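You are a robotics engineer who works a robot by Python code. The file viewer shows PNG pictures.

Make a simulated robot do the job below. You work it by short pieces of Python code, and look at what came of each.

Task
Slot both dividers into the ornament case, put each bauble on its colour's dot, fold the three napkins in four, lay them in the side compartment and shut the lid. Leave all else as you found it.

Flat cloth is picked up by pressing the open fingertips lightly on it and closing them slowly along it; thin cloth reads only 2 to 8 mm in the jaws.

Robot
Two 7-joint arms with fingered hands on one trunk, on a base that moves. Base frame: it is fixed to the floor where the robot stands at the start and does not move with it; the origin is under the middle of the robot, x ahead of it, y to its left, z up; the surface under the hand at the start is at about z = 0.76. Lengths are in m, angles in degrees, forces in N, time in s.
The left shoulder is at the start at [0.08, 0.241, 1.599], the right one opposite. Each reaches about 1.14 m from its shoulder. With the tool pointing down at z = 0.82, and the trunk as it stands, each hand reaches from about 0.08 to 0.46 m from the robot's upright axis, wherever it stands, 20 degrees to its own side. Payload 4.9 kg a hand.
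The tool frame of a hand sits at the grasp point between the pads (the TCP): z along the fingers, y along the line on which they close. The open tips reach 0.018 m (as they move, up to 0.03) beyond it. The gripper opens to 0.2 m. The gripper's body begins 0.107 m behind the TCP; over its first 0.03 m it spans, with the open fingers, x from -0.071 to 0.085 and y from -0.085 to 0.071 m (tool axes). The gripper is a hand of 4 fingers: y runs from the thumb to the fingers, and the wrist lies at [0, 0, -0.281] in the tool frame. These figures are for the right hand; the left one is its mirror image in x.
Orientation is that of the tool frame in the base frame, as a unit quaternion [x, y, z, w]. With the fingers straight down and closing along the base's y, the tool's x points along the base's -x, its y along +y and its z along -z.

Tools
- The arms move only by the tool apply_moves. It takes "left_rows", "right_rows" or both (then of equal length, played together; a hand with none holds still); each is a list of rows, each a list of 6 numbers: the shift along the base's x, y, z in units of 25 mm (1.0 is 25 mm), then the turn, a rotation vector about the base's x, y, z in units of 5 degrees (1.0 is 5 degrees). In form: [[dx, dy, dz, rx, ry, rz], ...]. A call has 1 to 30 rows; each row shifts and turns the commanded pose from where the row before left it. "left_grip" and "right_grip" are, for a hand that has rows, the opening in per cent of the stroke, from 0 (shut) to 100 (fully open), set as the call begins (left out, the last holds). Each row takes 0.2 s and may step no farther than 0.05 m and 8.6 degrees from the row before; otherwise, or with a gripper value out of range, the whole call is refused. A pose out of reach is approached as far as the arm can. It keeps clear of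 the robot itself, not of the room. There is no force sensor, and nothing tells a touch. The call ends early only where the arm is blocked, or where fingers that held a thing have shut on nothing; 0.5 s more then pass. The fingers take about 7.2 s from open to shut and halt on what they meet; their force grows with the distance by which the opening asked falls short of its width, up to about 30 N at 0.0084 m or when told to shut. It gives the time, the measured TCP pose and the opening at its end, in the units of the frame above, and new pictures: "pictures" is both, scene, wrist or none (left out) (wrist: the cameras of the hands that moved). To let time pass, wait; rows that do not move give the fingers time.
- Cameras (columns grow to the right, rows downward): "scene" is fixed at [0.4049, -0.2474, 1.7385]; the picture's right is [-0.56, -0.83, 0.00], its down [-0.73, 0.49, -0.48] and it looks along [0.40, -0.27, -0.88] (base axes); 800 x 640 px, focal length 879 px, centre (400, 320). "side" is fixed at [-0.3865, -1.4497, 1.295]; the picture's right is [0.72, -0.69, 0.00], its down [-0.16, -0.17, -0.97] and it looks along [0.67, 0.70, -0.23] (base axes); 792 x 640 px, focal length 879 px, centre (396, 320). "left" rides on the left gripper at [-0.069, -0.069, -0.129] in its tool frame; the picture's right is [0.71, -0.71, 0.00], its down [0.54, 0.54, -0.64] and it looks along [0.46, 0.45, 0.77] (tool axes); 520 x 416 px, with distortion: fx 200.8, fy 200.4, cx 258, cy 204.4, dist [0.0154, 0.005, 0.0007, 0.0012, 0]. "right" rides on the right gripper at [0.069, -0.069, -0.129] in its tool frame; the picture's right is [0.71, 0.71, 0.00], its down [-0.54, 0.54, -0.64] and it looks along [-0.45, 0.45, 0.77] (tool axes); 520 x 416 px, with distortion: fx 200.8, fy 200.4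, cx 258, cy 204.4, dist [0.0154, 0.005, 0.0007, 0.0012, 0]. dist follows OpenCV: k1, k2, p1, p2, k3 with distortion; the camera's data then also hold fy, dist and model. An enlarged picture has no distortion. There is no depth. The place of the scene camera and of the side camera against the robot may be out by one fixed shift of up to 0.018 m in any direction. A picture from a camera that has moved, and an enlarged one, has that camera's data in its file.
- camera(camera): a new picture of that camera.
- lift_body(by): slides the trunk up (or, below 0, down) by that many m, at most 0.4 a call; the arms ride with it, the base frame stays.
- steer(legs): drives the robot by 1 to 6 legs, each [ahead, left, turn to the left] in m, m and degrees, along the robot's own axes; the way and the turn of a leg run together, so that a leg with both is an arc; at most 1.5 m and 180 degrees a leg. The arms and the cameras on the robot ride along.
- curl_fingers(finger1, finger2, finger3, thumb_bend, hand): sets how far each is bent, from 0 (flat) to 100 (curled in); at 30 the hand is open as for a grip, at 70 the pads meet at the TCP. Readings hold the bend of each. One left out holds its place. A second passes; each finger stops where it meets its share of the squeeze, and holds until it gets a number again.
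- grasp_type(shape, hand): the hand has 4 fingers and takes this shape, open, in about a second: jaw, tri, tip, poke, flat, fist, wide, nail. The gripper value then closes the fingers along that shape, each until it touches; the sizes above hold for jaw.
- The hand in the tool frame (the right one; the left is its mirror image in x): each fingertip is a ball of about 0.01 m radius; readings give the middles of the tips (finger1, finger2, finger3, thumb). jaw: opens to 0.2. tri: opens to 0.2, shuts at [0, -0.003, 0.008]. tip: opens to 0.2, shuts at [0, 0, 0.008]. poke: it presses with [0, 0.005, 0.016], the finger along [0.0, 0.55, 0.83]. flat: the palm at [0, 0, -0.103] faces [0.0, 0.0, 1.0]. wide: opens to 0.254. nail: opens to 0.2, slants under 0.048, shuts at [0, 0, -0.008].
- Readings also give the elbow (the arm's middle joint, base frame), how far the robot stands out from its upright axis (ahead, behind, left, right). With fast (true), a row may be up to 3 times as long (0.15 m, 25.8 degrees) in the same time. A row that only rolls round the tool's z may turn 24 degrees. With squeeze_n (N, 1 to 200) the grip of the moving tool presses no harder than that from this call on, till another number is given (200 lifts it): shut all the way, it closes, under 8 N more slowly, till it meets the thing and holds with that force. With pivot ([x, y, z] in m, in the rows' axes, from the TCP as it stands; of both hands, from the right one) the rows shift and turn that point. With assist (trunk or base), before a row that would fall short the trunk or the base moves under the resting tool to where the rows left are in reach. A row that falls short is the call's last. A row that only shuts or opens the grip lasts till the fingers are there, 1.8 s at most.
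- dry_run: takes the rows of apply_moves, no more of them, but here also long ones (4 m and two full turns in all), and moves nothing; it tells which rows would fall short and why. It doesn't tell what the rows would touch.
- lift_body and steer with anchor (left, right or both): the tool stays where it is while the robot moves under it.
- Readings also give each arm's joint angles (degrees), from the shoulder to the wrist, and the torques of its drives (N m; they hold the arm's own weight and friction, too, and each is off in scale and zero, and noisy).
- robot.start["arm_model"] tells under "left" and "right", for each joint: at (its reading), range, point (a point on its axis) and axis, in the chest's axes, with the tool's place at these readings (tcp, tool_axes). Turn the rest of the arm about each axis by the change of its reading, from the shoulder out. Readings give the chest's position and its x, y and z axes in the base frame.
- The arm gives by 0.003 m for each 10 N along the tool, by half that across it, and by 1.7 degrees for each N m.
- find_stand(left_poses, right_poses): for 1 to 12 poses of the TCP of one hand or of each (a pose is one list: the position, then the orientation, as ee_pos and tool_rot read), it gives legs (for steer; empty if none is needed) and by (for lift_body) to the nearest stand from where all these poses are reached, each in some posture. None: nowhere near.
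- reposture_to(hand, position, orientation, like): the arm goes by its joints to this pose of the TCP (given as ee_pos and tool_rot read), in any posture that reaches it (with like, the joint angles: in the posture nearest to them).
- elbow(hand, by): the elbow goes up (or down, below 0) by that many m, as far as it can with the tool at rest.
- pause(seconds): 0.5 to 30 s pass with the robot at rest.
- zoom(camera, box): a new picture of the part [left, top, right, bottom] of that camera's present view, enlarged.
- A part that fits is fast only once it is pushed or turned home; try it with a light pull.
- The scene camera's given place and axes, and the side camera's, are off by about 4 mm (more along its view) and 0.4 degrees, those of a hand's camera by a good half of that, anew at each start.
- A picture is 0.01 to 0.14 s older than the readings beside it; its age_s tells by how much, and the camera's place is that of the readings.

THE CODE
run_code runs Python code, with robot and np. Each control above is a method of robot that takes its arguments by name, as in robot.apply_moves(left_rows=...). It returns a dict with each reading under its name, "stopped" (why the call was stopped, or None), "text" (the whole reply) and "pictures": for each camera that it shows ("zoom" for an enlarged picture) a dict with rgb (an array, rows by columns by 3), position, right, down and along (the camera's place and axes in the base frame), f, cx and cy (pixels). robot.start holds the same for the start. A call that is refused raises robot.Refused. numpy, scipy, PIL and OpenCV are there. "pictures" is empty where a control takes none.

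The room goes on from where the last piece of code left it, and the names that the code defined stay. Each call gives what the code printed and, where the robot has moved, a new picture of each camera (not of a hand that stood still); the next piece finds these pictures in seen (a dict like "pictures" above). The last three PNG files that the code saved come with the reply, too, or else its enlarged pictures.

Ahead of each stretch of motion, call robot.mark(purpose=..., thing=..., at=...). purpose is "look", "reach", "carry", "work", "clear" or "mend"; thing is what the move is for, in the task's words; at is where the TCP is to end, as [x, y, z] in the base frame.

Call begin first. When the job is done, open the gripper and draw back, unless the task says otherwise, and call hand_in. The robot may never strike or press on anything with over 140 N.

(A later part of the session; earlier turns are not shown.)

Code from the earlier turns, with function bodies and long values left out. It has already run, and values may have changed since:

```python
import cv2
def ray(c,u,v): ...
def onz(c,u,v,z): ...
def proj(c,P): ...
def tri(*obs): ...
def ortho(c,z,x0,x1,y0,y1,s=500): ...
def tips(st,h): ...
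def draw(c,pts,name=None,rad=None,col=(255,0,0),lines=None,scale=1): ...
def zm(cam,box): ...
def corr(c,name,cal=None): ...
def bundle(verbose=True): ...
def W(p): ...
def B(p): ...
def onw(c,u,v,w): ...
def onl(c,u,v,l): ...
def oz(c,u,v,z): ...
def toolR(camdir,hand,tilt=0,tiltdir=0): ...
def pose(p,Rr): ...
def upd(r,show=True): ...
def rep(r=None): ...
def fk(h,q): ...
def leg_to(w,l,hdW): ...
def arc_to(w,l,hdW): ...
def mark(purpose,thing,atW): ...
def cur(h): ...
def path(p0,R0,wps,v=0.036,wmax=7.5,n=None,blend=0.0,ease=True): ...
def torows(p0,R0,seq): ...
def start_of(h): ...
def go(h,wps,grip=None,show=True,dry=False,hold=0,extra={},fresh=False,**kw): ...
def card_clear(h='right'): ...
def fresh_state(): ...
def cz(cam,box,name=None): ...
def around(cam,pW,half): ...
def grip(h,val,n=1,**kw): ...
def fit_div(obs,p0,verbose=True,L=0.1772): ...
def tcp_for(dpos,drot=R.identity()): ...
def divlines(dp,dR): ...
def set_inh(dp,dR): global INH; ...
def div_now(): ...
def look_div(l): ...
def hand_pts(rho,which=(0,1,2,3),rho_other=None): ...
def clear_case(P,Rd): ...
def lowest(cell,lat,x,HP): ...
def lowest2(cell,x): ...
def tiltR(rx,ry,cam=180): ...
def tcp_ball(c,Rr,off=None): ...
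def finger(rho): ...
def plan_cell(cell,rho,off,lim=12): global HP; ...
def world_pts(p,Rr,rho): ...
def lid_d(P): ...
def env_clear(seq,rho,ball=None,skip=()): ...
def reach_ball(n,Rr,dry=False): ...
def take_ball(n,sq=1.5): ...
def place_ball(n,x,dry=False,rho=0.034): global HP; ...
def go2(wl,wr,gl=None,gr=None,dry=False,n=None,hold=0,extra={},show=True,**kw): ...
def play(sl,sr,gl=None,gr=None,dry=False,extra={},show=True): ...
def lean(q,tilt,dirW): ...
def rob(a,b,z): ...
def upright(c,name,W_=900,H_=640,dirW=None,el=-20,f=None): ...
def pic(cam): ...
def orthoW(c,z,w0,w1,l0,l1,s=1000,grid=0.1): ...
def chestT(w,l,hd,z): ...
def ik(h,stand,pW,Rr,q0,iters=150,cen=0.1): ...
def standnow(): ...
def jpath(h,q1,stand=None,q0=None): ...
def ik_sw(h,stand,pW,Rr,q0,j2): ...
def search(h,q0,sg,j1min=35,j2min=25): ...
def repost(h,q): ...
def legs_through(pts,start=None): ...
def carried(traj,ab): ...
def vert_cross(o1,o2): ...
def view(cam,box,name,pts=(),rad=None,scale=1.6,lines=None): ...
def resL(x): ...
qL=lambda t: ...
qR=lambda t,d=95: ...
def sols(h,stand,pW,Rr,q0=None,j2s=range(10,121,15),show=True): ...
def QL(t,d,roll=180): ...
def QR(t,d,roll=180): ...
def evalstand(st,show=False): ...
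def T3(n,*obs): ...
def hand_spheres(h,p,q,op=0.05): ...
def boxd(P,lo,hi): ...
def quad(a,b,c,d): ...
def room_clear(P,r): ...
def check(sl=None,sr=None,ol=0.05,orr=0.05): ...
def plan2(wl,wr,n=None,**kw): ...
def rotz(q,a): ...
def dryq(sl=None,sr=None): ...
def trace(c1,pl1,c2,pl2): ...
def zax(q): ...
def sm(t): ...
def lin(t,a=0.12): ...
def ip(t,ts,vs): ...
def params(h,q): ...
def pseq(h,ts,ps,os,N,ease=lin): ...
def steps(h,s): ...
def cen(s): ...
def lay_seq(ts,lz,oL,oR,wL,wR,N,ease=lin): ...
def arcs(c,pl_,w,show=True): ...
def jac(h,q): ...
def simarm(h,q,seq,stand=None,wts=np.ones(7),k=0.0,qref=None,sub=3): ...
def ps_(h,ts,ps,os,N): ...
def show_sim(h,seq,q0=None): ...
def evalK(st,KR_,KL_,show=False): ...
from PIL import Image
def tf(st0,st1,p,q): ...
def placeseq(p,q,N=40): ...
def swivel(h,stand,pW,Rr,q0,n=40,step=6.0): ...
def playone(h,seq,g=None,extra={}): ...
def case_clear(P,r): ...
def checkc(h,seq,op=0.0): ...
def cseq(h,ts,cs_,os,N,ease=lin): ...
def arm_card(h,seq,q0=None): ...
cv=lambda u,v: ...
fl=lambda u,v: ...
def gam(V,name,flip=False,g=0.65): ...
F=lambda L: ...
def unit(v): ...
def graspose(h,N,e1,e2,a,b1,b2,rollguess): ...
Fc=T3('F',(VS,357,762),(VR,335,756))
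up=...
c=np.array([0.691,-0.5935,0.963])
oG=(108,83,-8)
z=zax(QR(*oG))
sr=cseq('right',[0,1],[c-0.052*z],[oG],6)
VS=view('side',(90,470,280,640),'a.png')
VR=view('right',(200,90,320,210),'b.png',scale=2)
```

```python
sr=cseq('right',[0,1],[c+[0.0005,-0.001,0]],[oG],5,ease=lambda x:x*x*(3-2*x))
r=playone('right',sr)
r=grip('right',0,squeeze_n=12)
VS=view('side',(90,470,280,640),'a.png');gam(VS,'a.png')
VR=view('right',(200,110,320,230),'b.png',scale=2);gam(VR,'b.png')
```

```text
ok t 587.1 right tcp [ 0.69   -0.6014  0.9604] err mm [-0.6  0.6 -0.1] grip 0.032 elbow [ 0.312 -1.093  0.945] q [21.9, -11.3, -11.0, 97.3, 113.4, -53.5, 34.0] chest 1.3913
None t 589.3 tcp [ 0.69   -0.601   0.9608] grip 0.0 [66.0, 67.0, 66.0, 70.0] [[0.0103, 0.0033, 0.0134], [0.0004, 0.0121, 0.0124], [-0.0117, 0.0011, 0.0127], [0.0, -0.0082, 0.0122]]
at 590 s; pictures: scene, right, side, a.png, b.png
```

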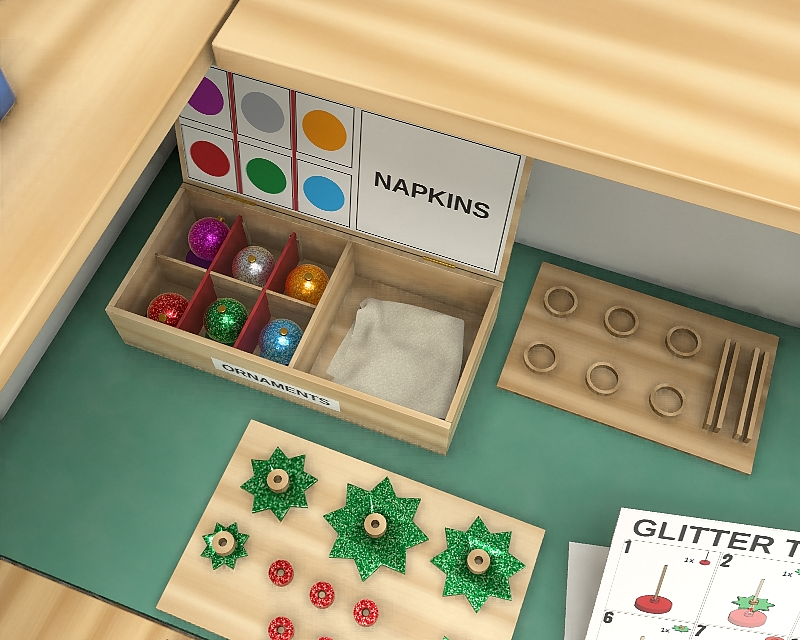

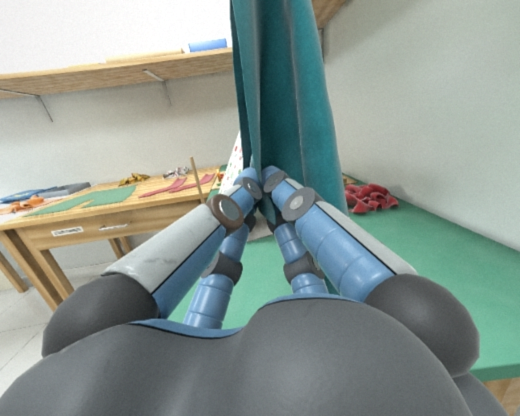

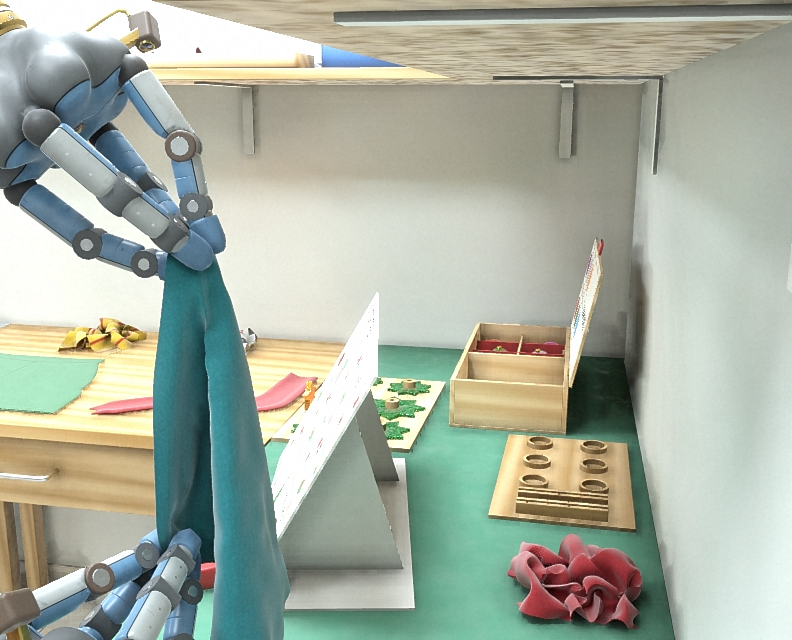

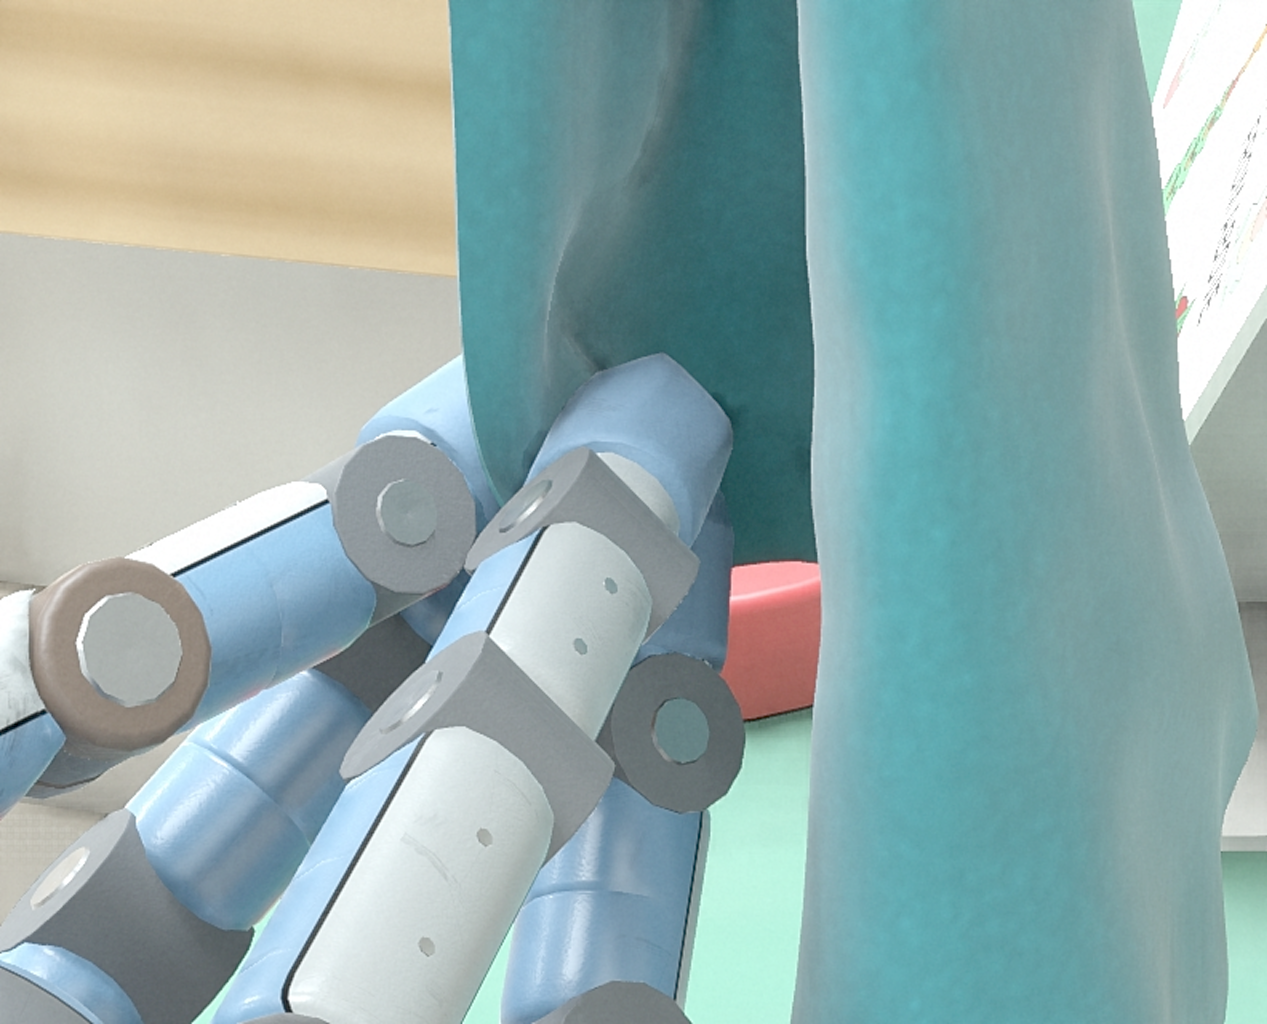

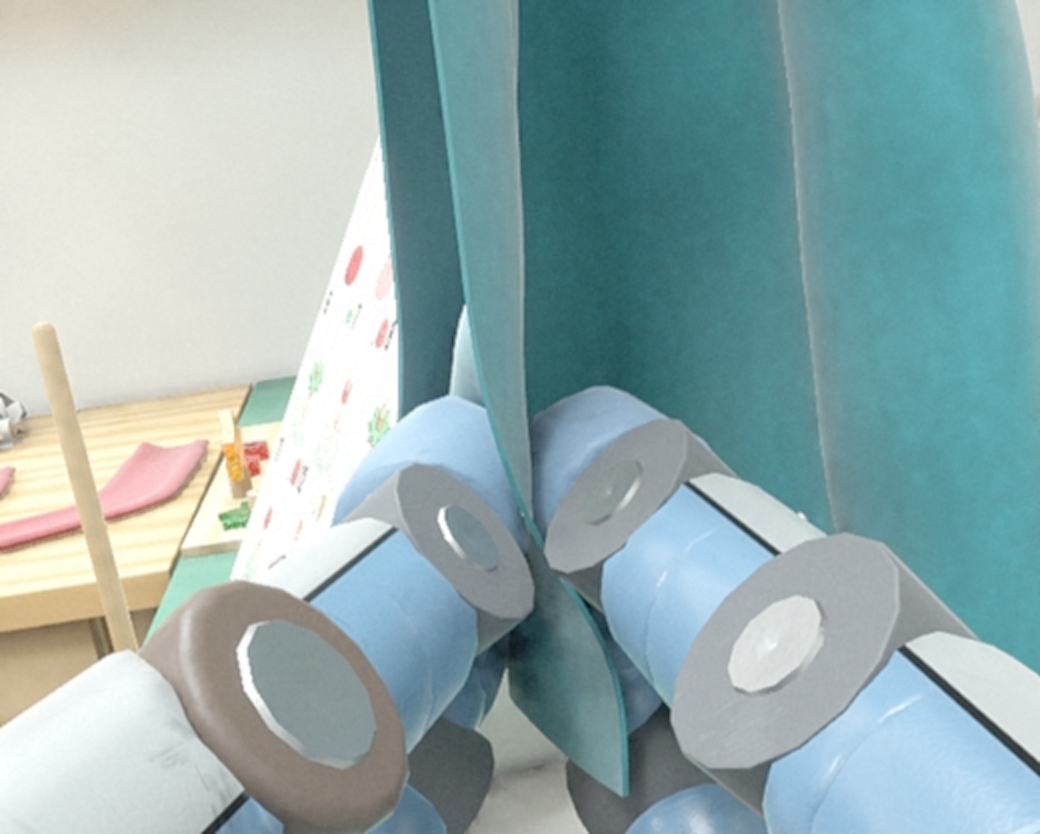

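```python
ts=[0,0.28,0.65,1]
sl=cseq('left',ts,[(0.69,-0.572,1.165),(0.635,-0.595,1.105),(0.614,-0.625,1.06)],[(47,15,70),(50,35,105),(52,50,135)],22)
sr=cseq('right',ts,[(0.705,-0.655,0.985),(0.79,-0.665,1.02),(0.836,-0.627,1.06)],[(100,85,15),(76,90,55),(50,92,90)],22)
print(steps('left',sl),steps('right',sr));check(sl,sr,0.0,0.0);ql_=show_sim('left',sl);qr_=show_sim('right',sr)
print([round(float(np.linalg.norm(cen(a)-cen(b))),3) for a,b in zip(sl,sr)])
chain=pseq('left',[0,0.3,0.7,1],[sl[-1][0],(0.616,-0.672,0.94),(0.616,-0.45,0.846),(0.616,-0.65,0.788)],[(52,50,135),(48,50,135),(45,50,135),(45,50,135)],30)
show_sim('left',chain,ql_)
dryq(sl,sr)
```

```text
(np.float64(0.013), np.float64(7.6)) (np.float64(0.016), np.float64(7.1))
clear: {'Lshelf': (0.058, 0), 'Rshelf': (0.077, 21)}
left end [  11.   64.  -98.  124.   14. -115.   12.] elbow [ 0.29 -0.43  1.19] min margin [ 81.  16.  45.  17. 111.   0.  75.] J2 range 64.0 108.0
right end [  23.   22.   -5.  111.   47. -101.    3.] elbow [ 0.55 -1.    0.99] min margin [ 83.  52. 136.  34.  51.  14. 138.] J2 range -14.0 22.0
[0.229, 0.226, 0.221, 0.216, 0.21, 0.204, 0.197, 0.189, 0.182, 0.178, 0.178, 0.181, 0.186, 0.19, 0.194, 0.199, 0.203, 0.208, 0.213, 0.218, 0.221, 0.222]
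left end [  11.   51. -113.   99.    4.  -94.   21.] elbow [ 0.25 -0.48  1.1 ] min margin [ 78.  59.  30.  23. 150.   0. 151.] J2 range 51.0 65.0
22 every row is in reach
at 590 s; pictures: scene, side
```

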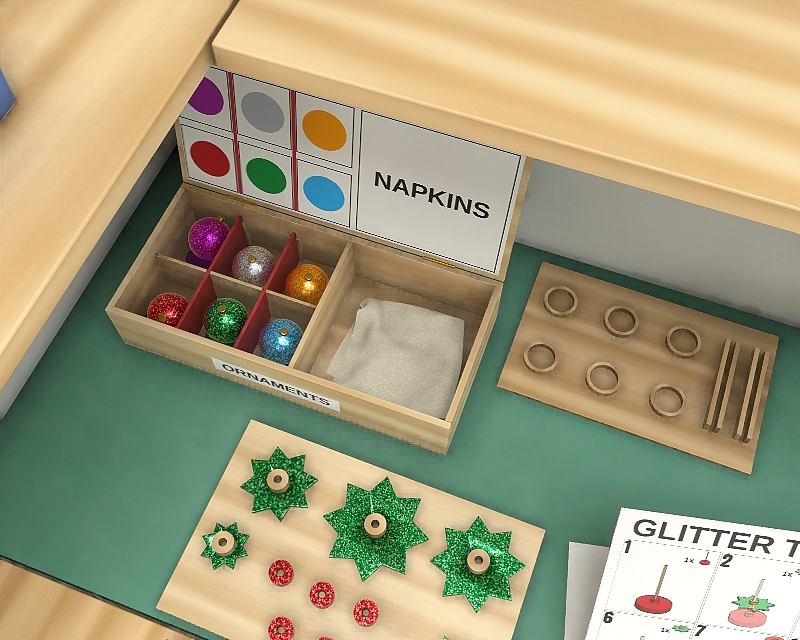

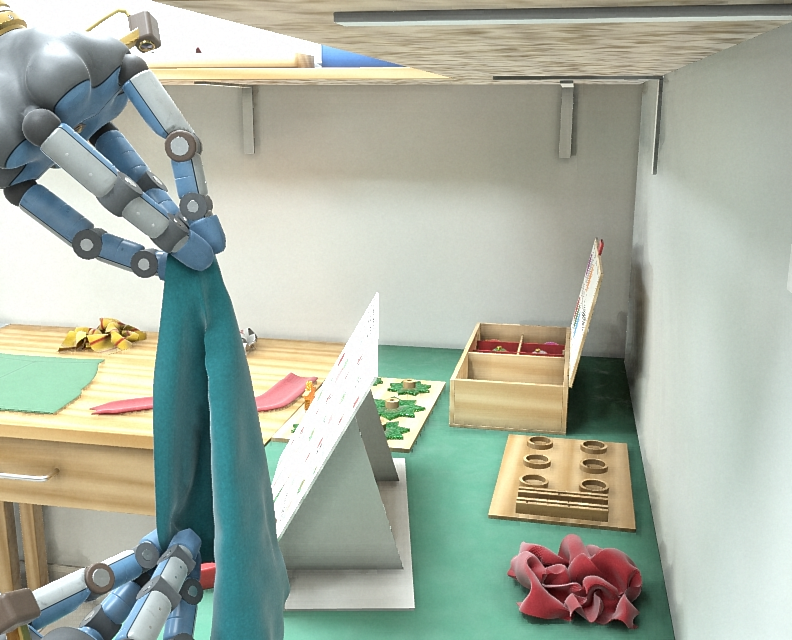

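```python
mark('work','blue napkin',(0.836,-0.633,1.065))
r=play(sl+[sl[-1]]*4,sr+[sr[-1]]*4)
VS=view('side',(0,300,500,640),'a.png');gam(VS,'a.png')
cr=pic('right');UR=upright(cr,'b.png',dirW=75,el=-50,f=300,W_=1000,H_=800)
cl=pic('left');UL=upright(cl,'c.png',dirW=25,el=-35,f=300,W_=1000,H_=800)
```

```text
ok t 596.5 chest 1.3928
  left tcp [ 0.6094 -0.6295  1.0648] err mm [-0.5  0.3 -0.1] rot 0.4 grip 0.0 elbow [ 0.307 -0.417  1.254] q [9.8, 73.0, -102.6, 125.4, 21.6, -115.7, 21.8]
  right tcp [ 0.8362 -0.6326  1.0659] err mm [0.  0.6 0.8] rot 0.3 grip 0.0 elbow [ 0.549 -1.002  0.994] q [22.1, 22.1, -4.6, 111.6, 47.2, -101.3, 3.0]
at 600 s; pictures: scene, right, left, side, a.png, b.png, c.png
```

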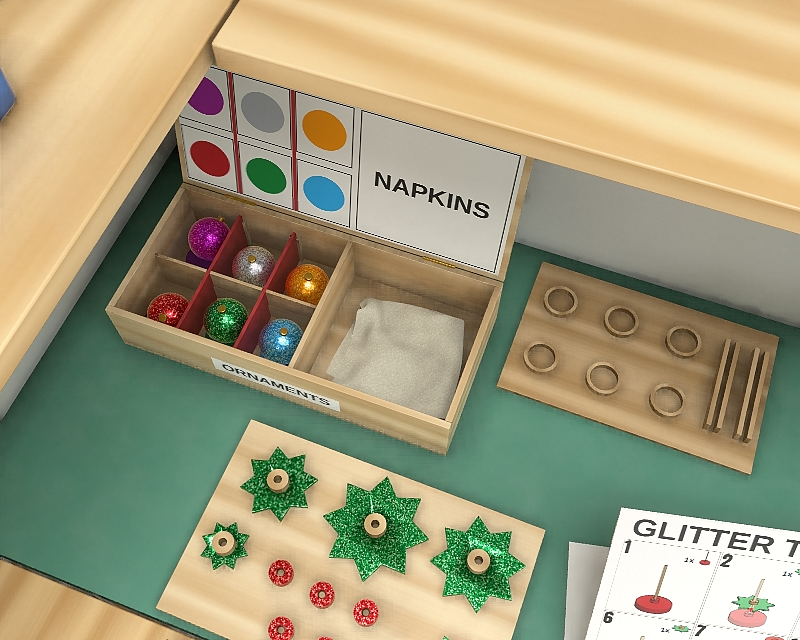

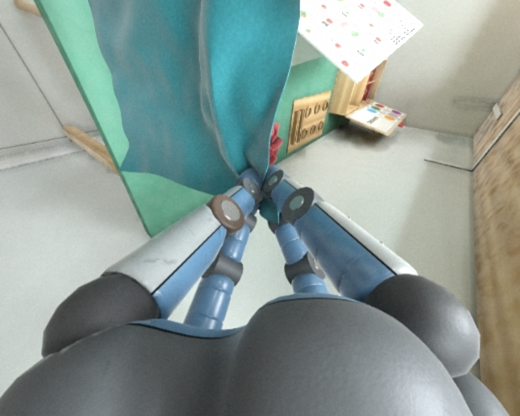

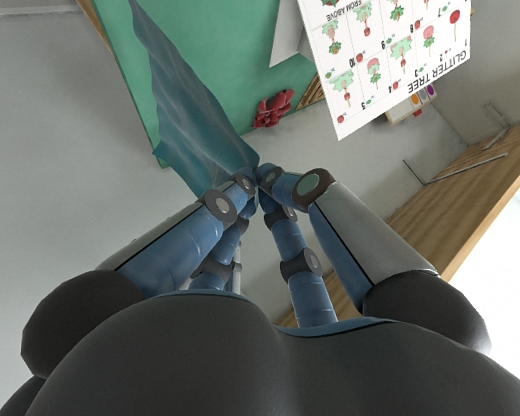

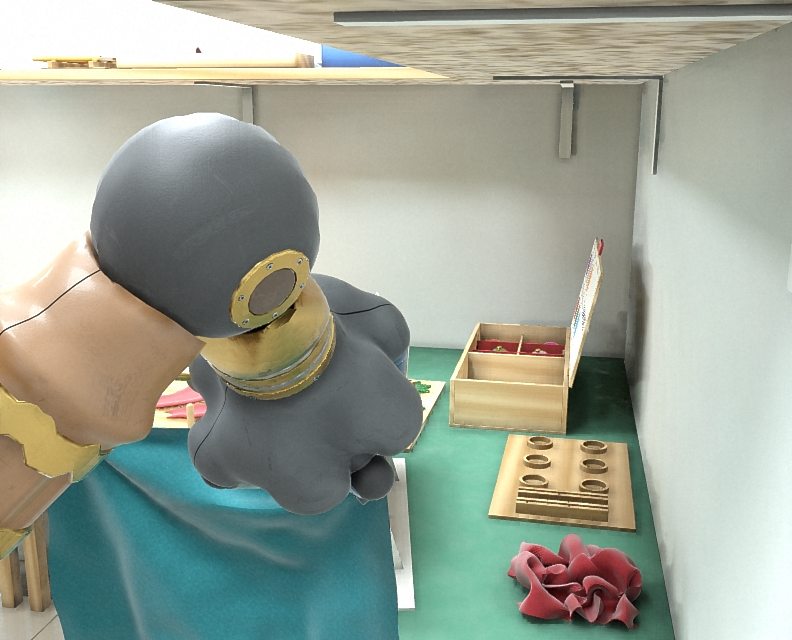

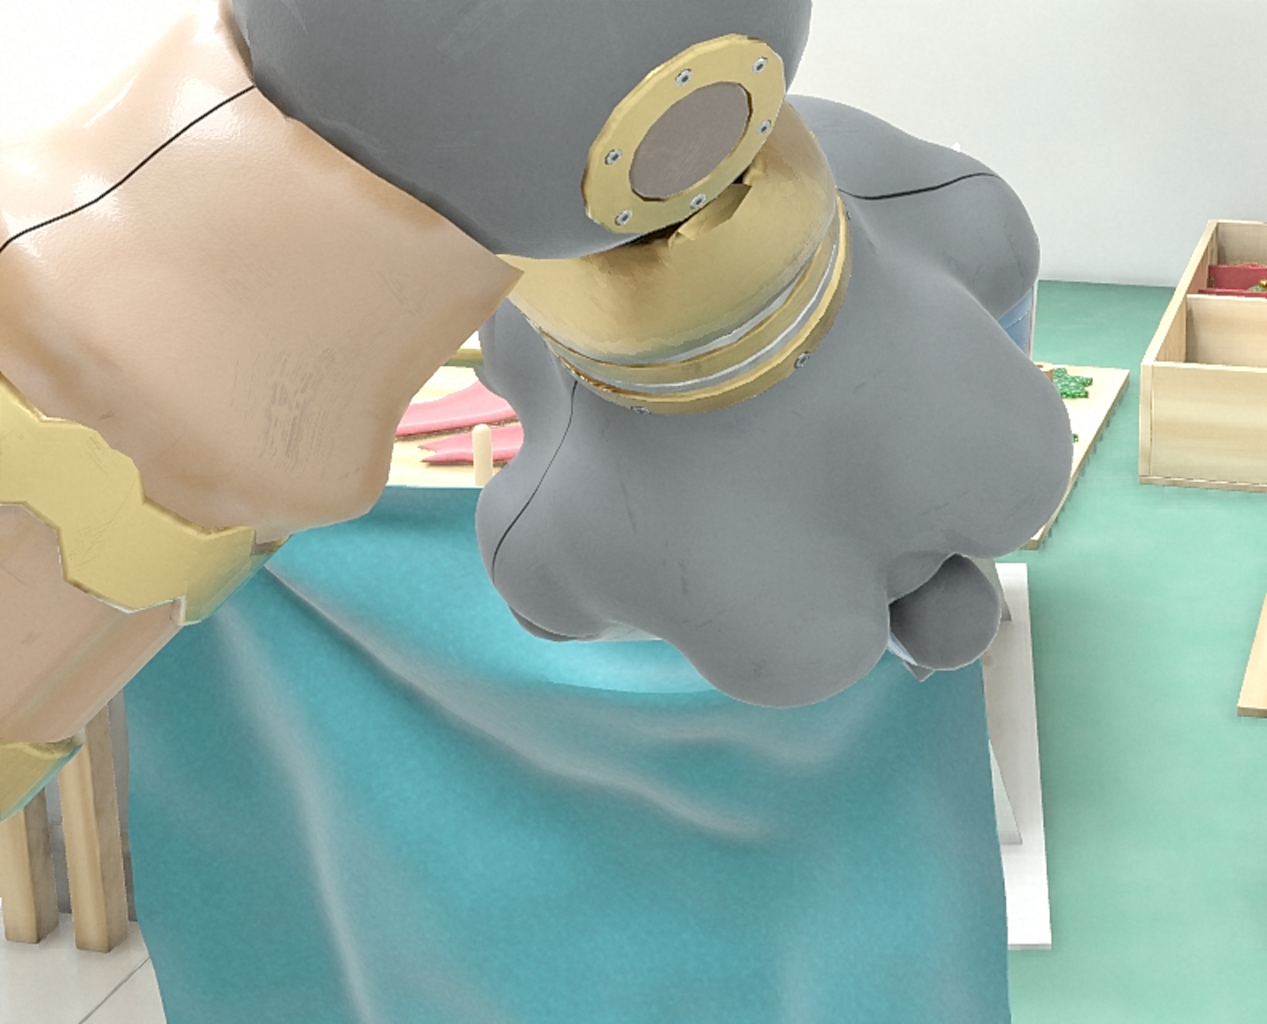

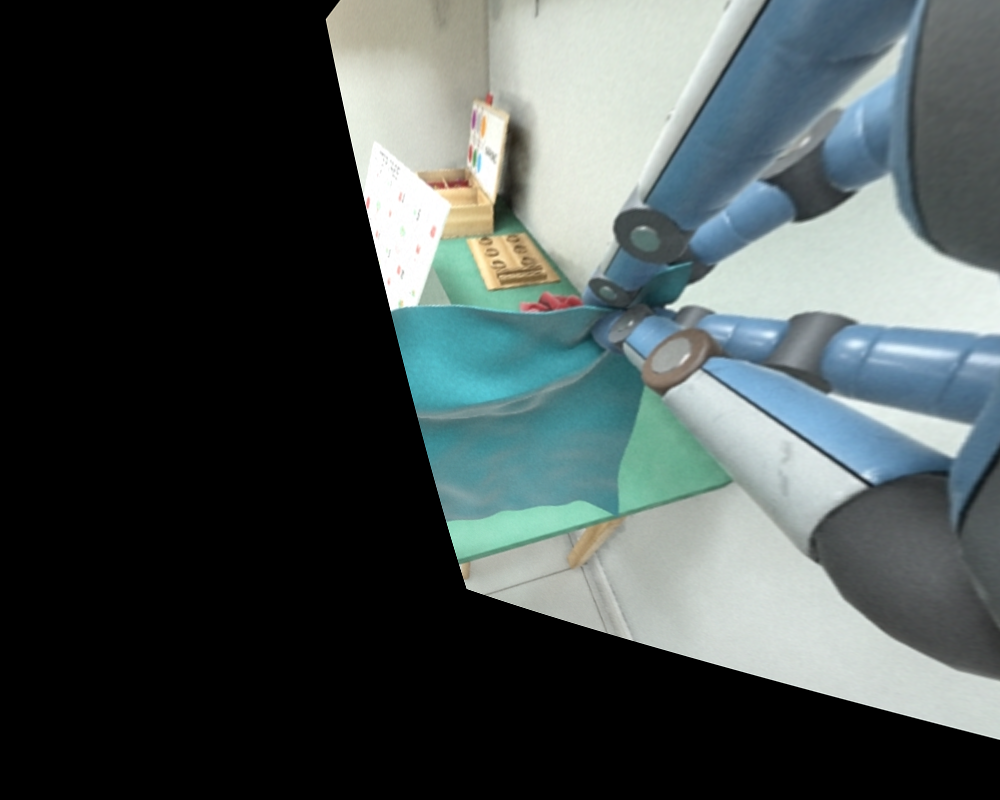

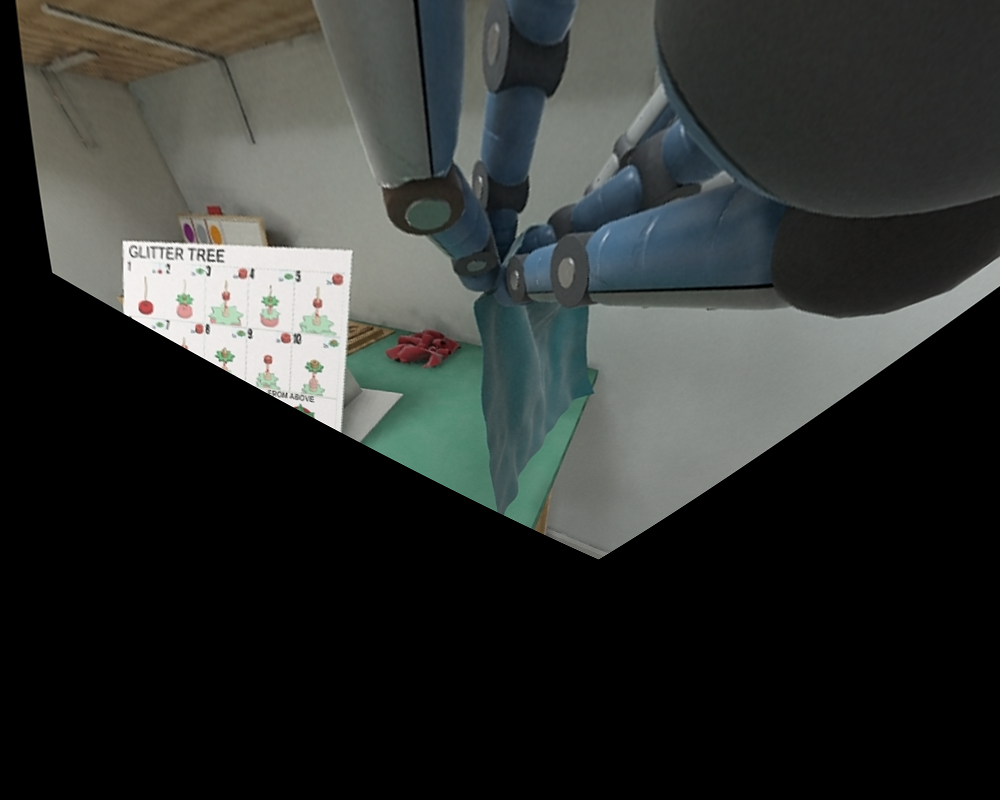

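```python
BR=T3('bottom right',(UR,617,515),(UL,594,393))
for l in (-0.63,-0.615,-0.60): print(onl(VS,130,850,l),onl(VS,1000,850,l),onl(VS,430,487,l))
print(cen(cur('left')),cen(cur('right')))
p,d=ray(cl,127,0);print(onz(cl,127,0,0.81) if 0 else oz(cl,127,0,0.81))
VR=view('right',(215,150,315,250),'a.png',scale=1.6);VL=view('left',(215,140,315,240),'b.png',scale=1.6);gam(VL,'b.png')
```

```text
bottom right [ 0.8899 -0.6606  0.8253] [1.2 1.2] d from L 0.37 R 0.248
[ 0.6181 -0.63    0.9608] [ 0.8718 -0.63    0.9896] [ 0.7173 -0.63    1.0784]
[ 0.6077 -0.615   0.9513] [ 0.8688 -0.615   0.981 ] [ 0.7098 -0.615   1.0723]
[ 0.5974 -0.6     0.9418] [ 0.8658 -0.6     0.9724] [ 0.7024 -0.6     1.0663]
[ 0.6135 -0.6247  1.0599] [ 0.836  -0.6264  1.0608]
[ 0.6388 -0.6179  0.81  ]
at 600 s; pictures: a.png, b.png
```

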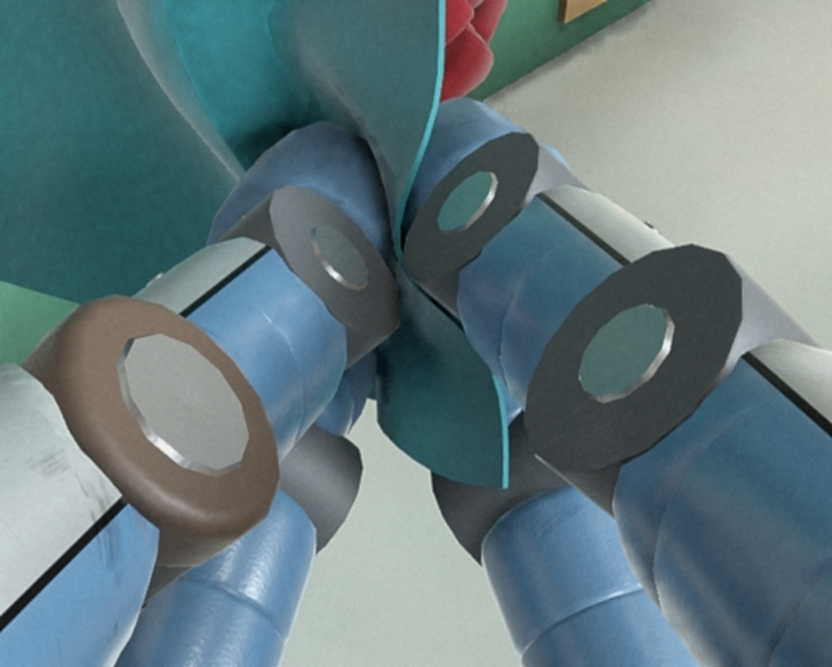

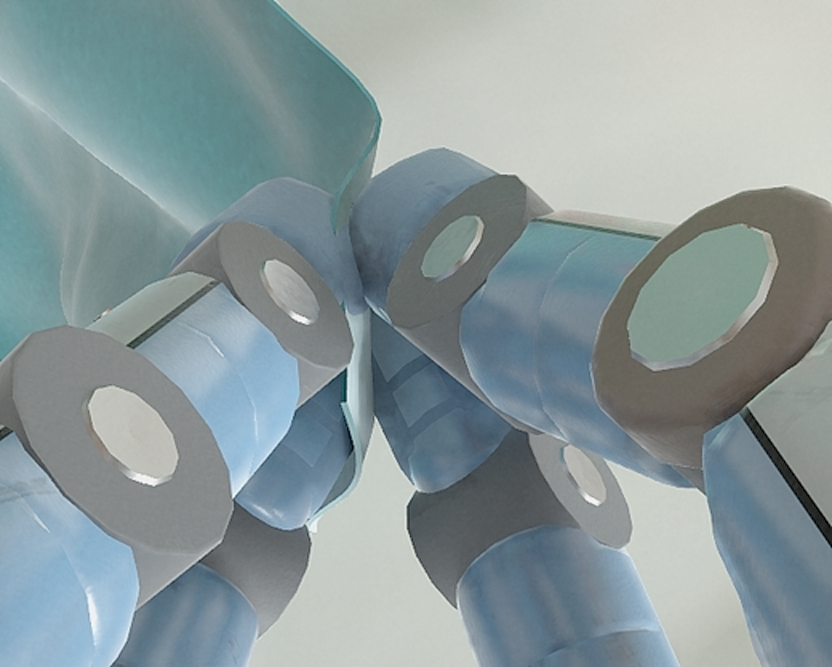

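```python
lz=[(-0.668,1.02),(-0.675,0.94),(-0.615,0.878),(-0.53,0.852),(-0.462,0.847)]
ts=[0,0.16,0.36,0.57,0.80,1]
oL=[(52,52,135),(50,55,133),(47,57,130),(45,57,130),(45,57,130)];oR=[(50,92,90),(48,92,90),(46,92,90),(45,92,90),(45,92,90)]
sl,sr=lay_seq(ts,lz,oL,oR,[0.610,0.608,0.608,0.608,0.608],[0.836,0.836,0.836,0.836,0.836],22)
print(steps('left',sl),steps('right',sr));check(sl,sr,0.0,0.0);show_sim('left',sl);show_sim('right',sr);dryq(sl,sr)
```

```text
(np.float64(0.024), np.float64(1.1)) (np.float64(0.024), np.float64(0.7))
clear: {'Ltable': (0.068, 20), 'Rtable': (0.071, 19)}
left end [  22.   70. -120.  105.   19.  -86.   22.] elbow [ 0.23 -0.37  1.22] min margin [ 85.  51.  27.  23. 142.   0. 141.] J2 range 65.0 73.0
right end [ 11.  25. -11.  77.  39. -71.  -5.] elbow [ 0.54 -0.95  1.01] min margin [ 81.  79. 136.  36. 116.  13. 160.] J2 range 13.0 25.0
22 every row is in reach
at 600 s; pictures: scene, side
```

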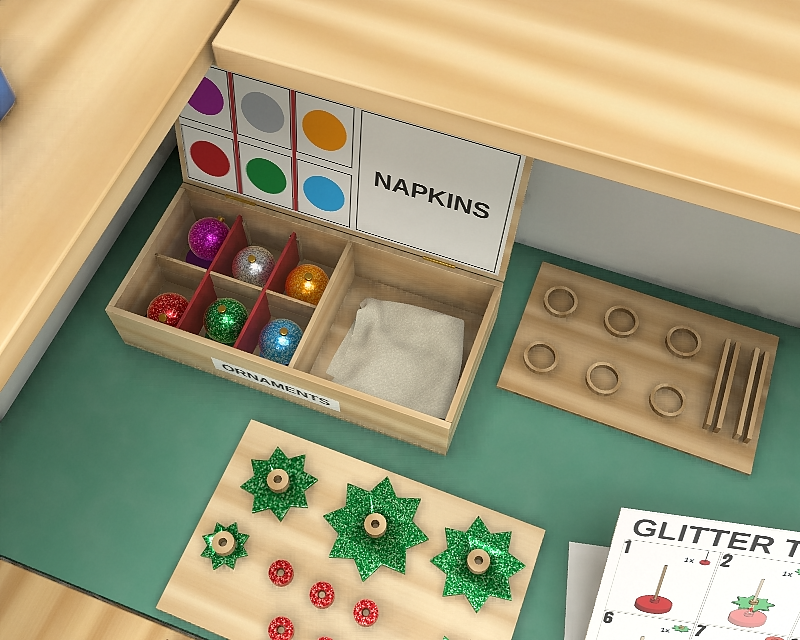

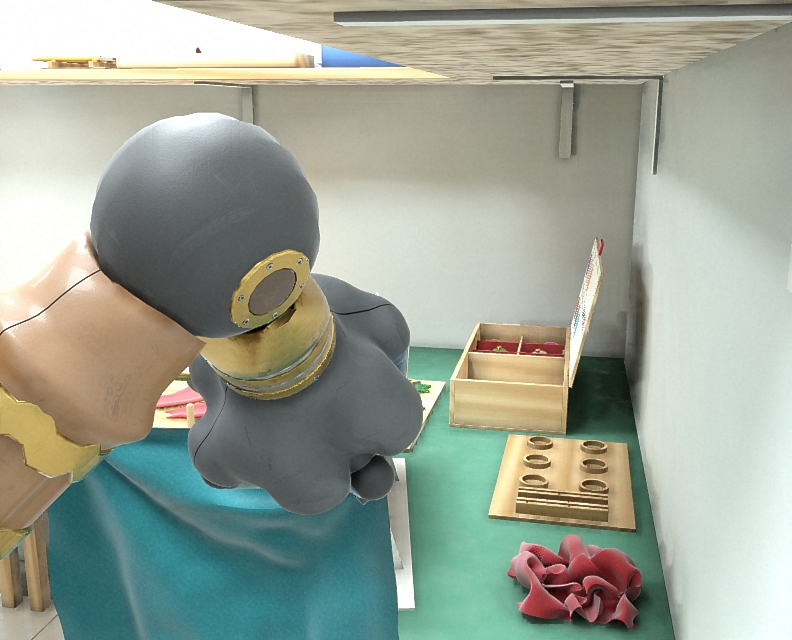

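```python
lz=[(-0.676,1.03),(-0.678,0.94),(-0.615,0.878),(-0.53,0.852),(-0.462,0.847)]
ts=[0,0.19,0.40,0.60,0.82,1]
sl,sr=lay_seq(ts,lz,oL,oR,[0.610,0.608,0.608,0.608,0.608],[0.836,0.836,0.836,0.836,0.836],24)
mark('work','blue napkin',(0.836,-0.468,0.853))
r=play(sl,sr)
cr=pic('right');Image.fromarray(cv2.resize(cr['rgb'],None,fx=2,fy=2,interpolation=cv2.INTER_CUBIC)).save('a.png')
cl=pic('left');Image.fromarray(cv2.resize(cl['rgb'],None,fx=2,fy=2,interpolation=cv2.INTER_CUBIC)).save('b.png')
Image.fromarray(np.hstack([orthoW(cr,0.763,0.55,0.95,-0.74,-0.42,s=1800,grid=0.05),orthoW(cl,0.763,0.55,0.95,-0.74,-0.42,s=1800,grid=0.05)])).save('c.png')
```

```text
ok t 605.3 chest 1.3932
  left tcp [ 0.6036 -0.4658  0.8523] err mm [-1.3  1.  -0.4] rot 0.4 grip 0.0 elbow [ 0.261 -0.373  1.276] q [17.2, 78.0, -126.5, 105.5, 24.0, -82.8, 30.9]
  right tcp [ 0.8359 -0.4665  0.8535] err mm [-0.3  1.1  0.8] rot 0.4 grip 0.0 elbow [ 0.544 -0.955  1.004] q [11.9, 24.8, -12.4, 78.4, 38.9, -71.6, -4.4]
at 605 s; pictures: scene, right, left, side, a.png, b.png, c.png
```

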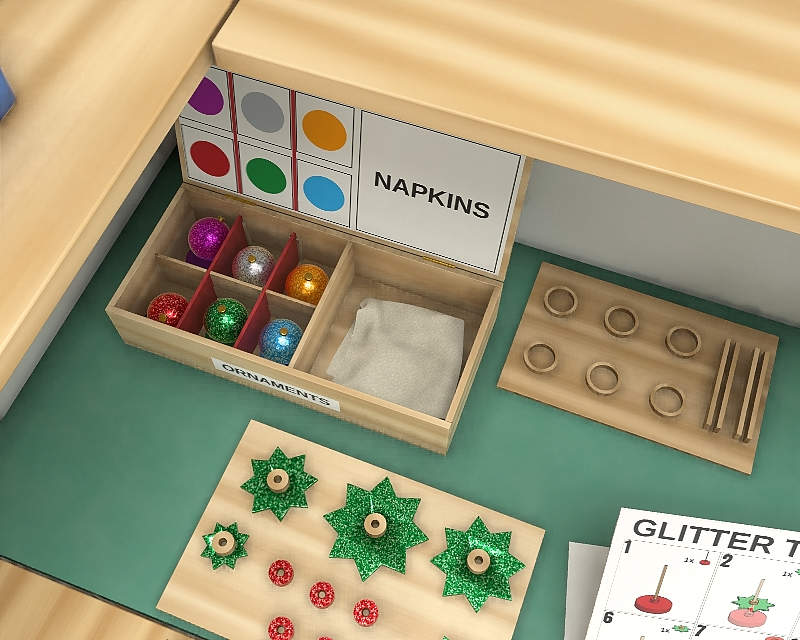

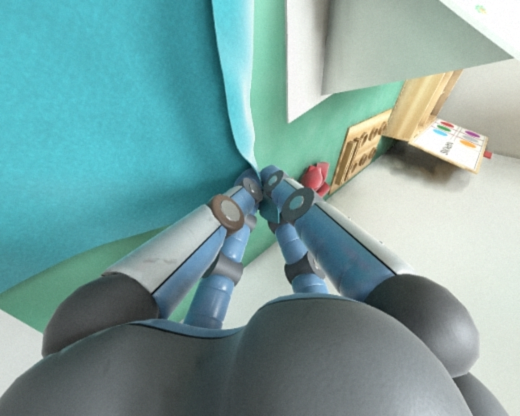

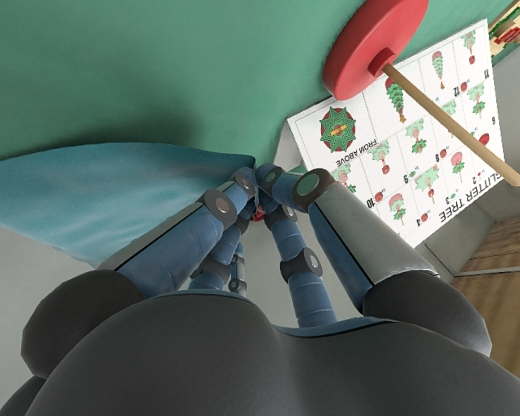

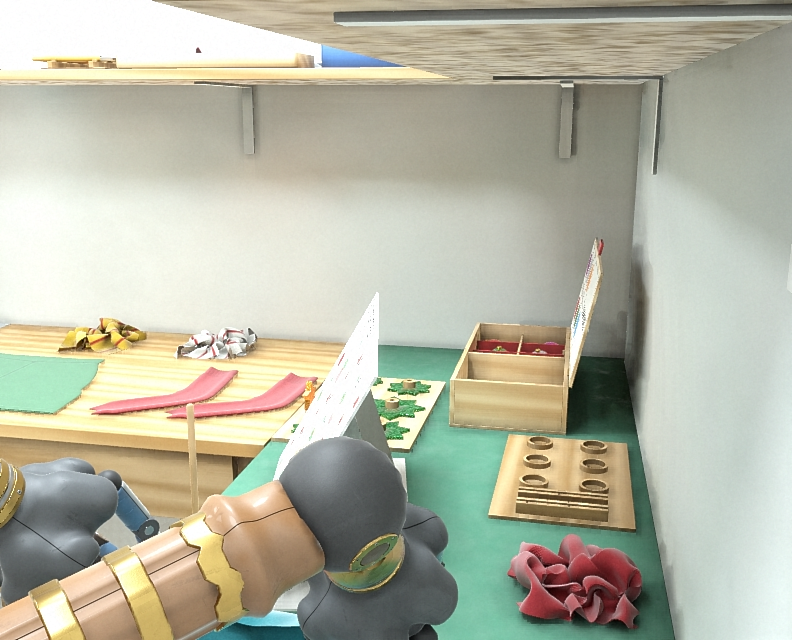

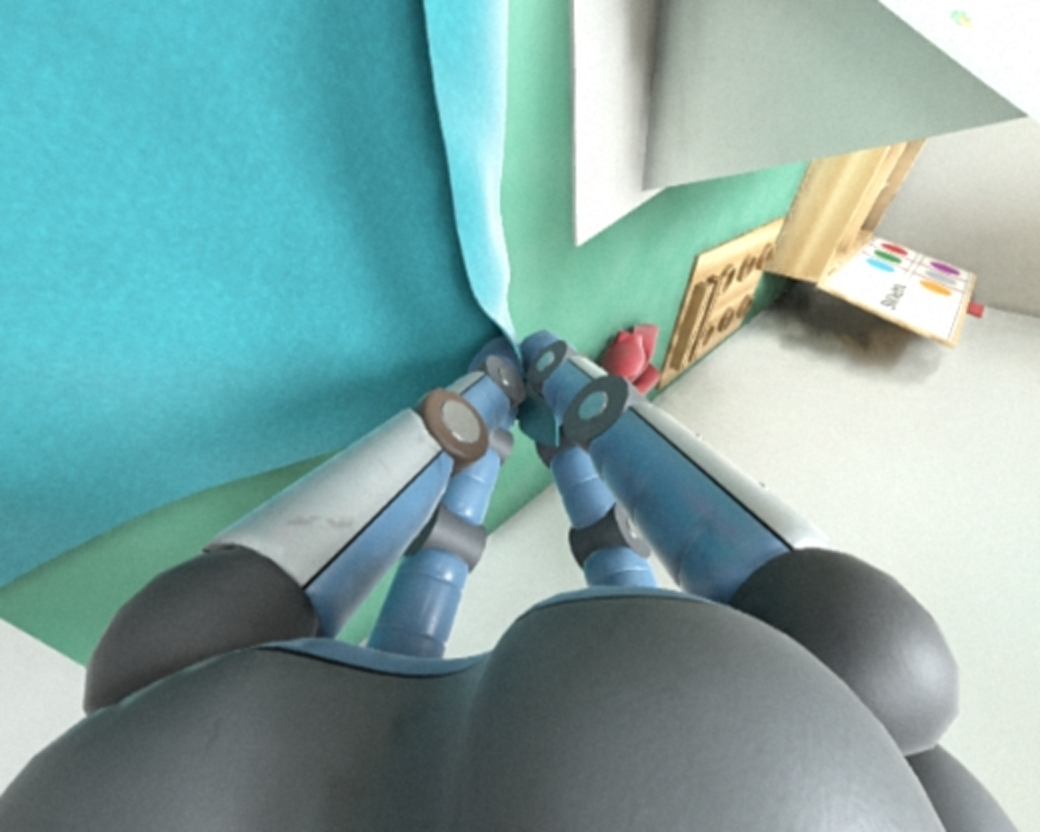

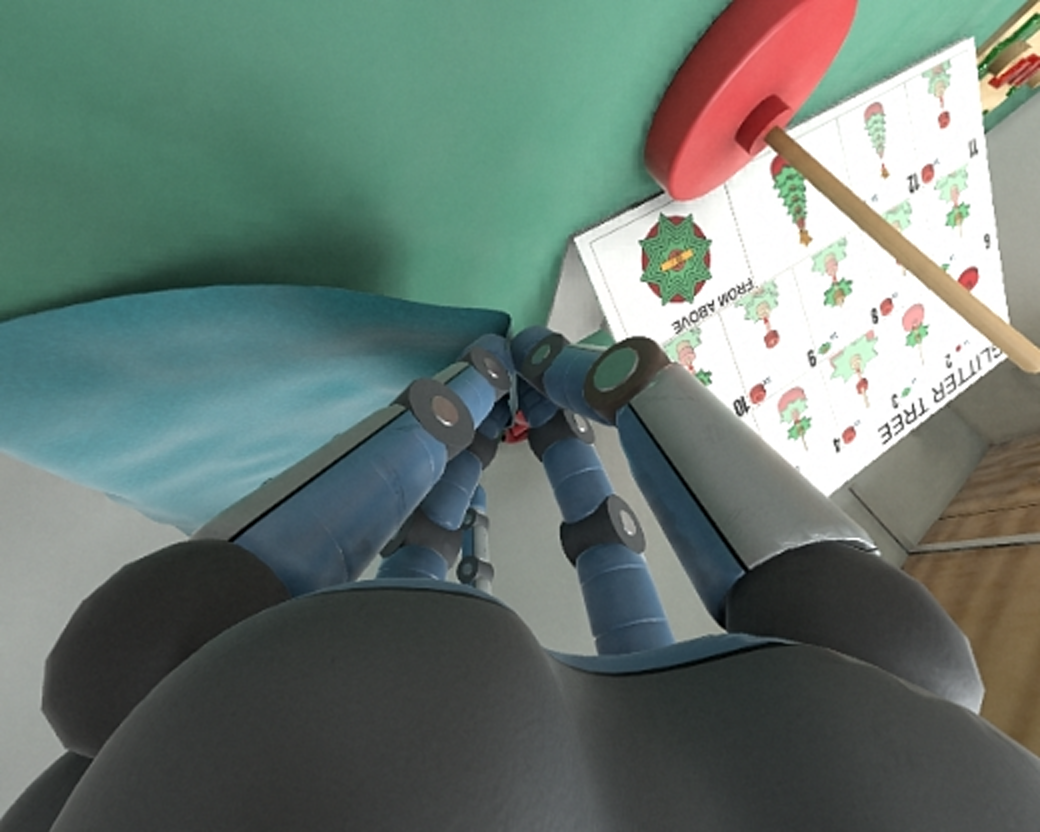

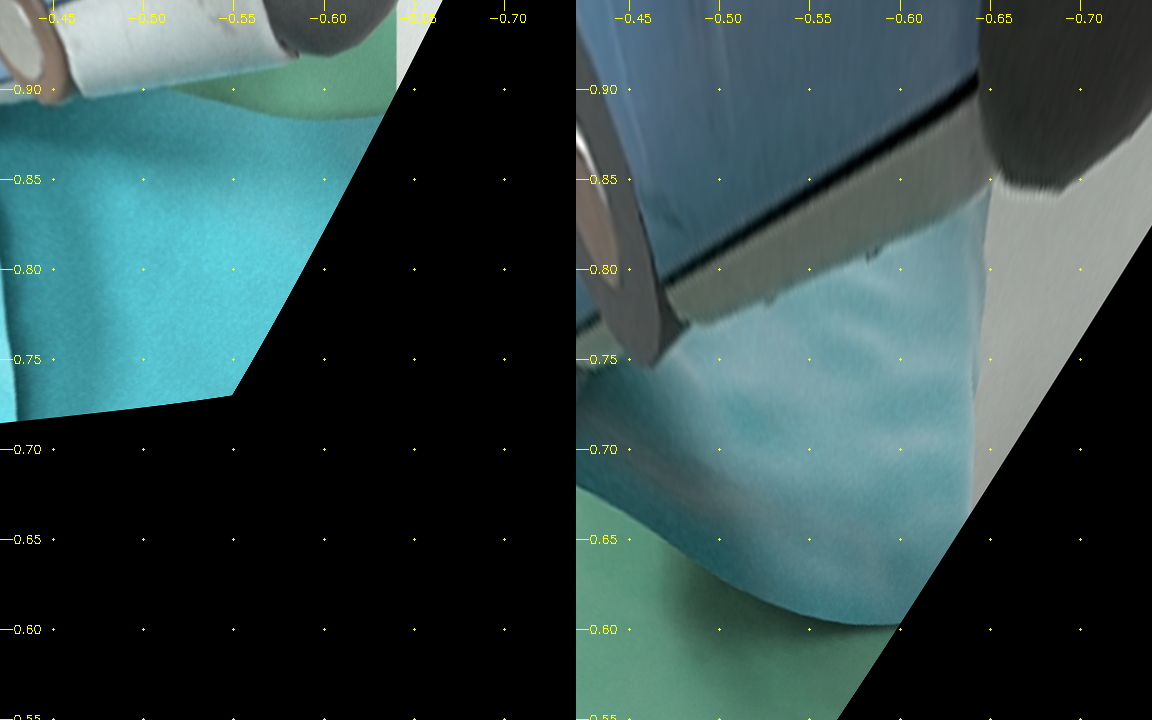

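```python
P=[(255,172),(255,158),(225,153),(200,149),(170,144),(130,142.5),(90,145),(50,150),(0,161)]
for w in (0.598,0.603,0.608): arcs(cl,P,w)
VL=view('left',(0,200,140,290),'a.png',scale=2);gam(VL,'a.png')
```

```text
0.598
[[-0.461 -0.453 -0.474 -0.49  -0.508 -0.532 -0.555 -0.575 -0.597]
 [ 0.838  0.826  0.812  0.802  0.789  0.778  0.772  0.769  0.769]
 [ 0.     0.014  0.039  0.058  0.08   0.106  0.13   0.15   0.172]]
0.603
[[-0.458 -0.45  -0.471 -0.488 -0.507 -0.532 -0.555 -0.576 -0.599]
 [ 0.836  0.823  0.809  0.798  0.785  0.774  0.767  0.764  0.764]
 [ 0.     0.015  0.04   0.06   0.083  0.111  0.135  0.156  0.179]]
0.608
[[-0.455 -0.447 -0.469 -0.486 -0.506 -0.532 -0.556 -0.578 -0.602]
 [ 0.833  0.821  0.806  0.794  0.781  0.769  0.762  0.759  0.759]
 [ 0.     0.015  0.042  0.063  0.086  0.115  0.14   0.162  0.186]]
at 605 s; pictures: a.png
```

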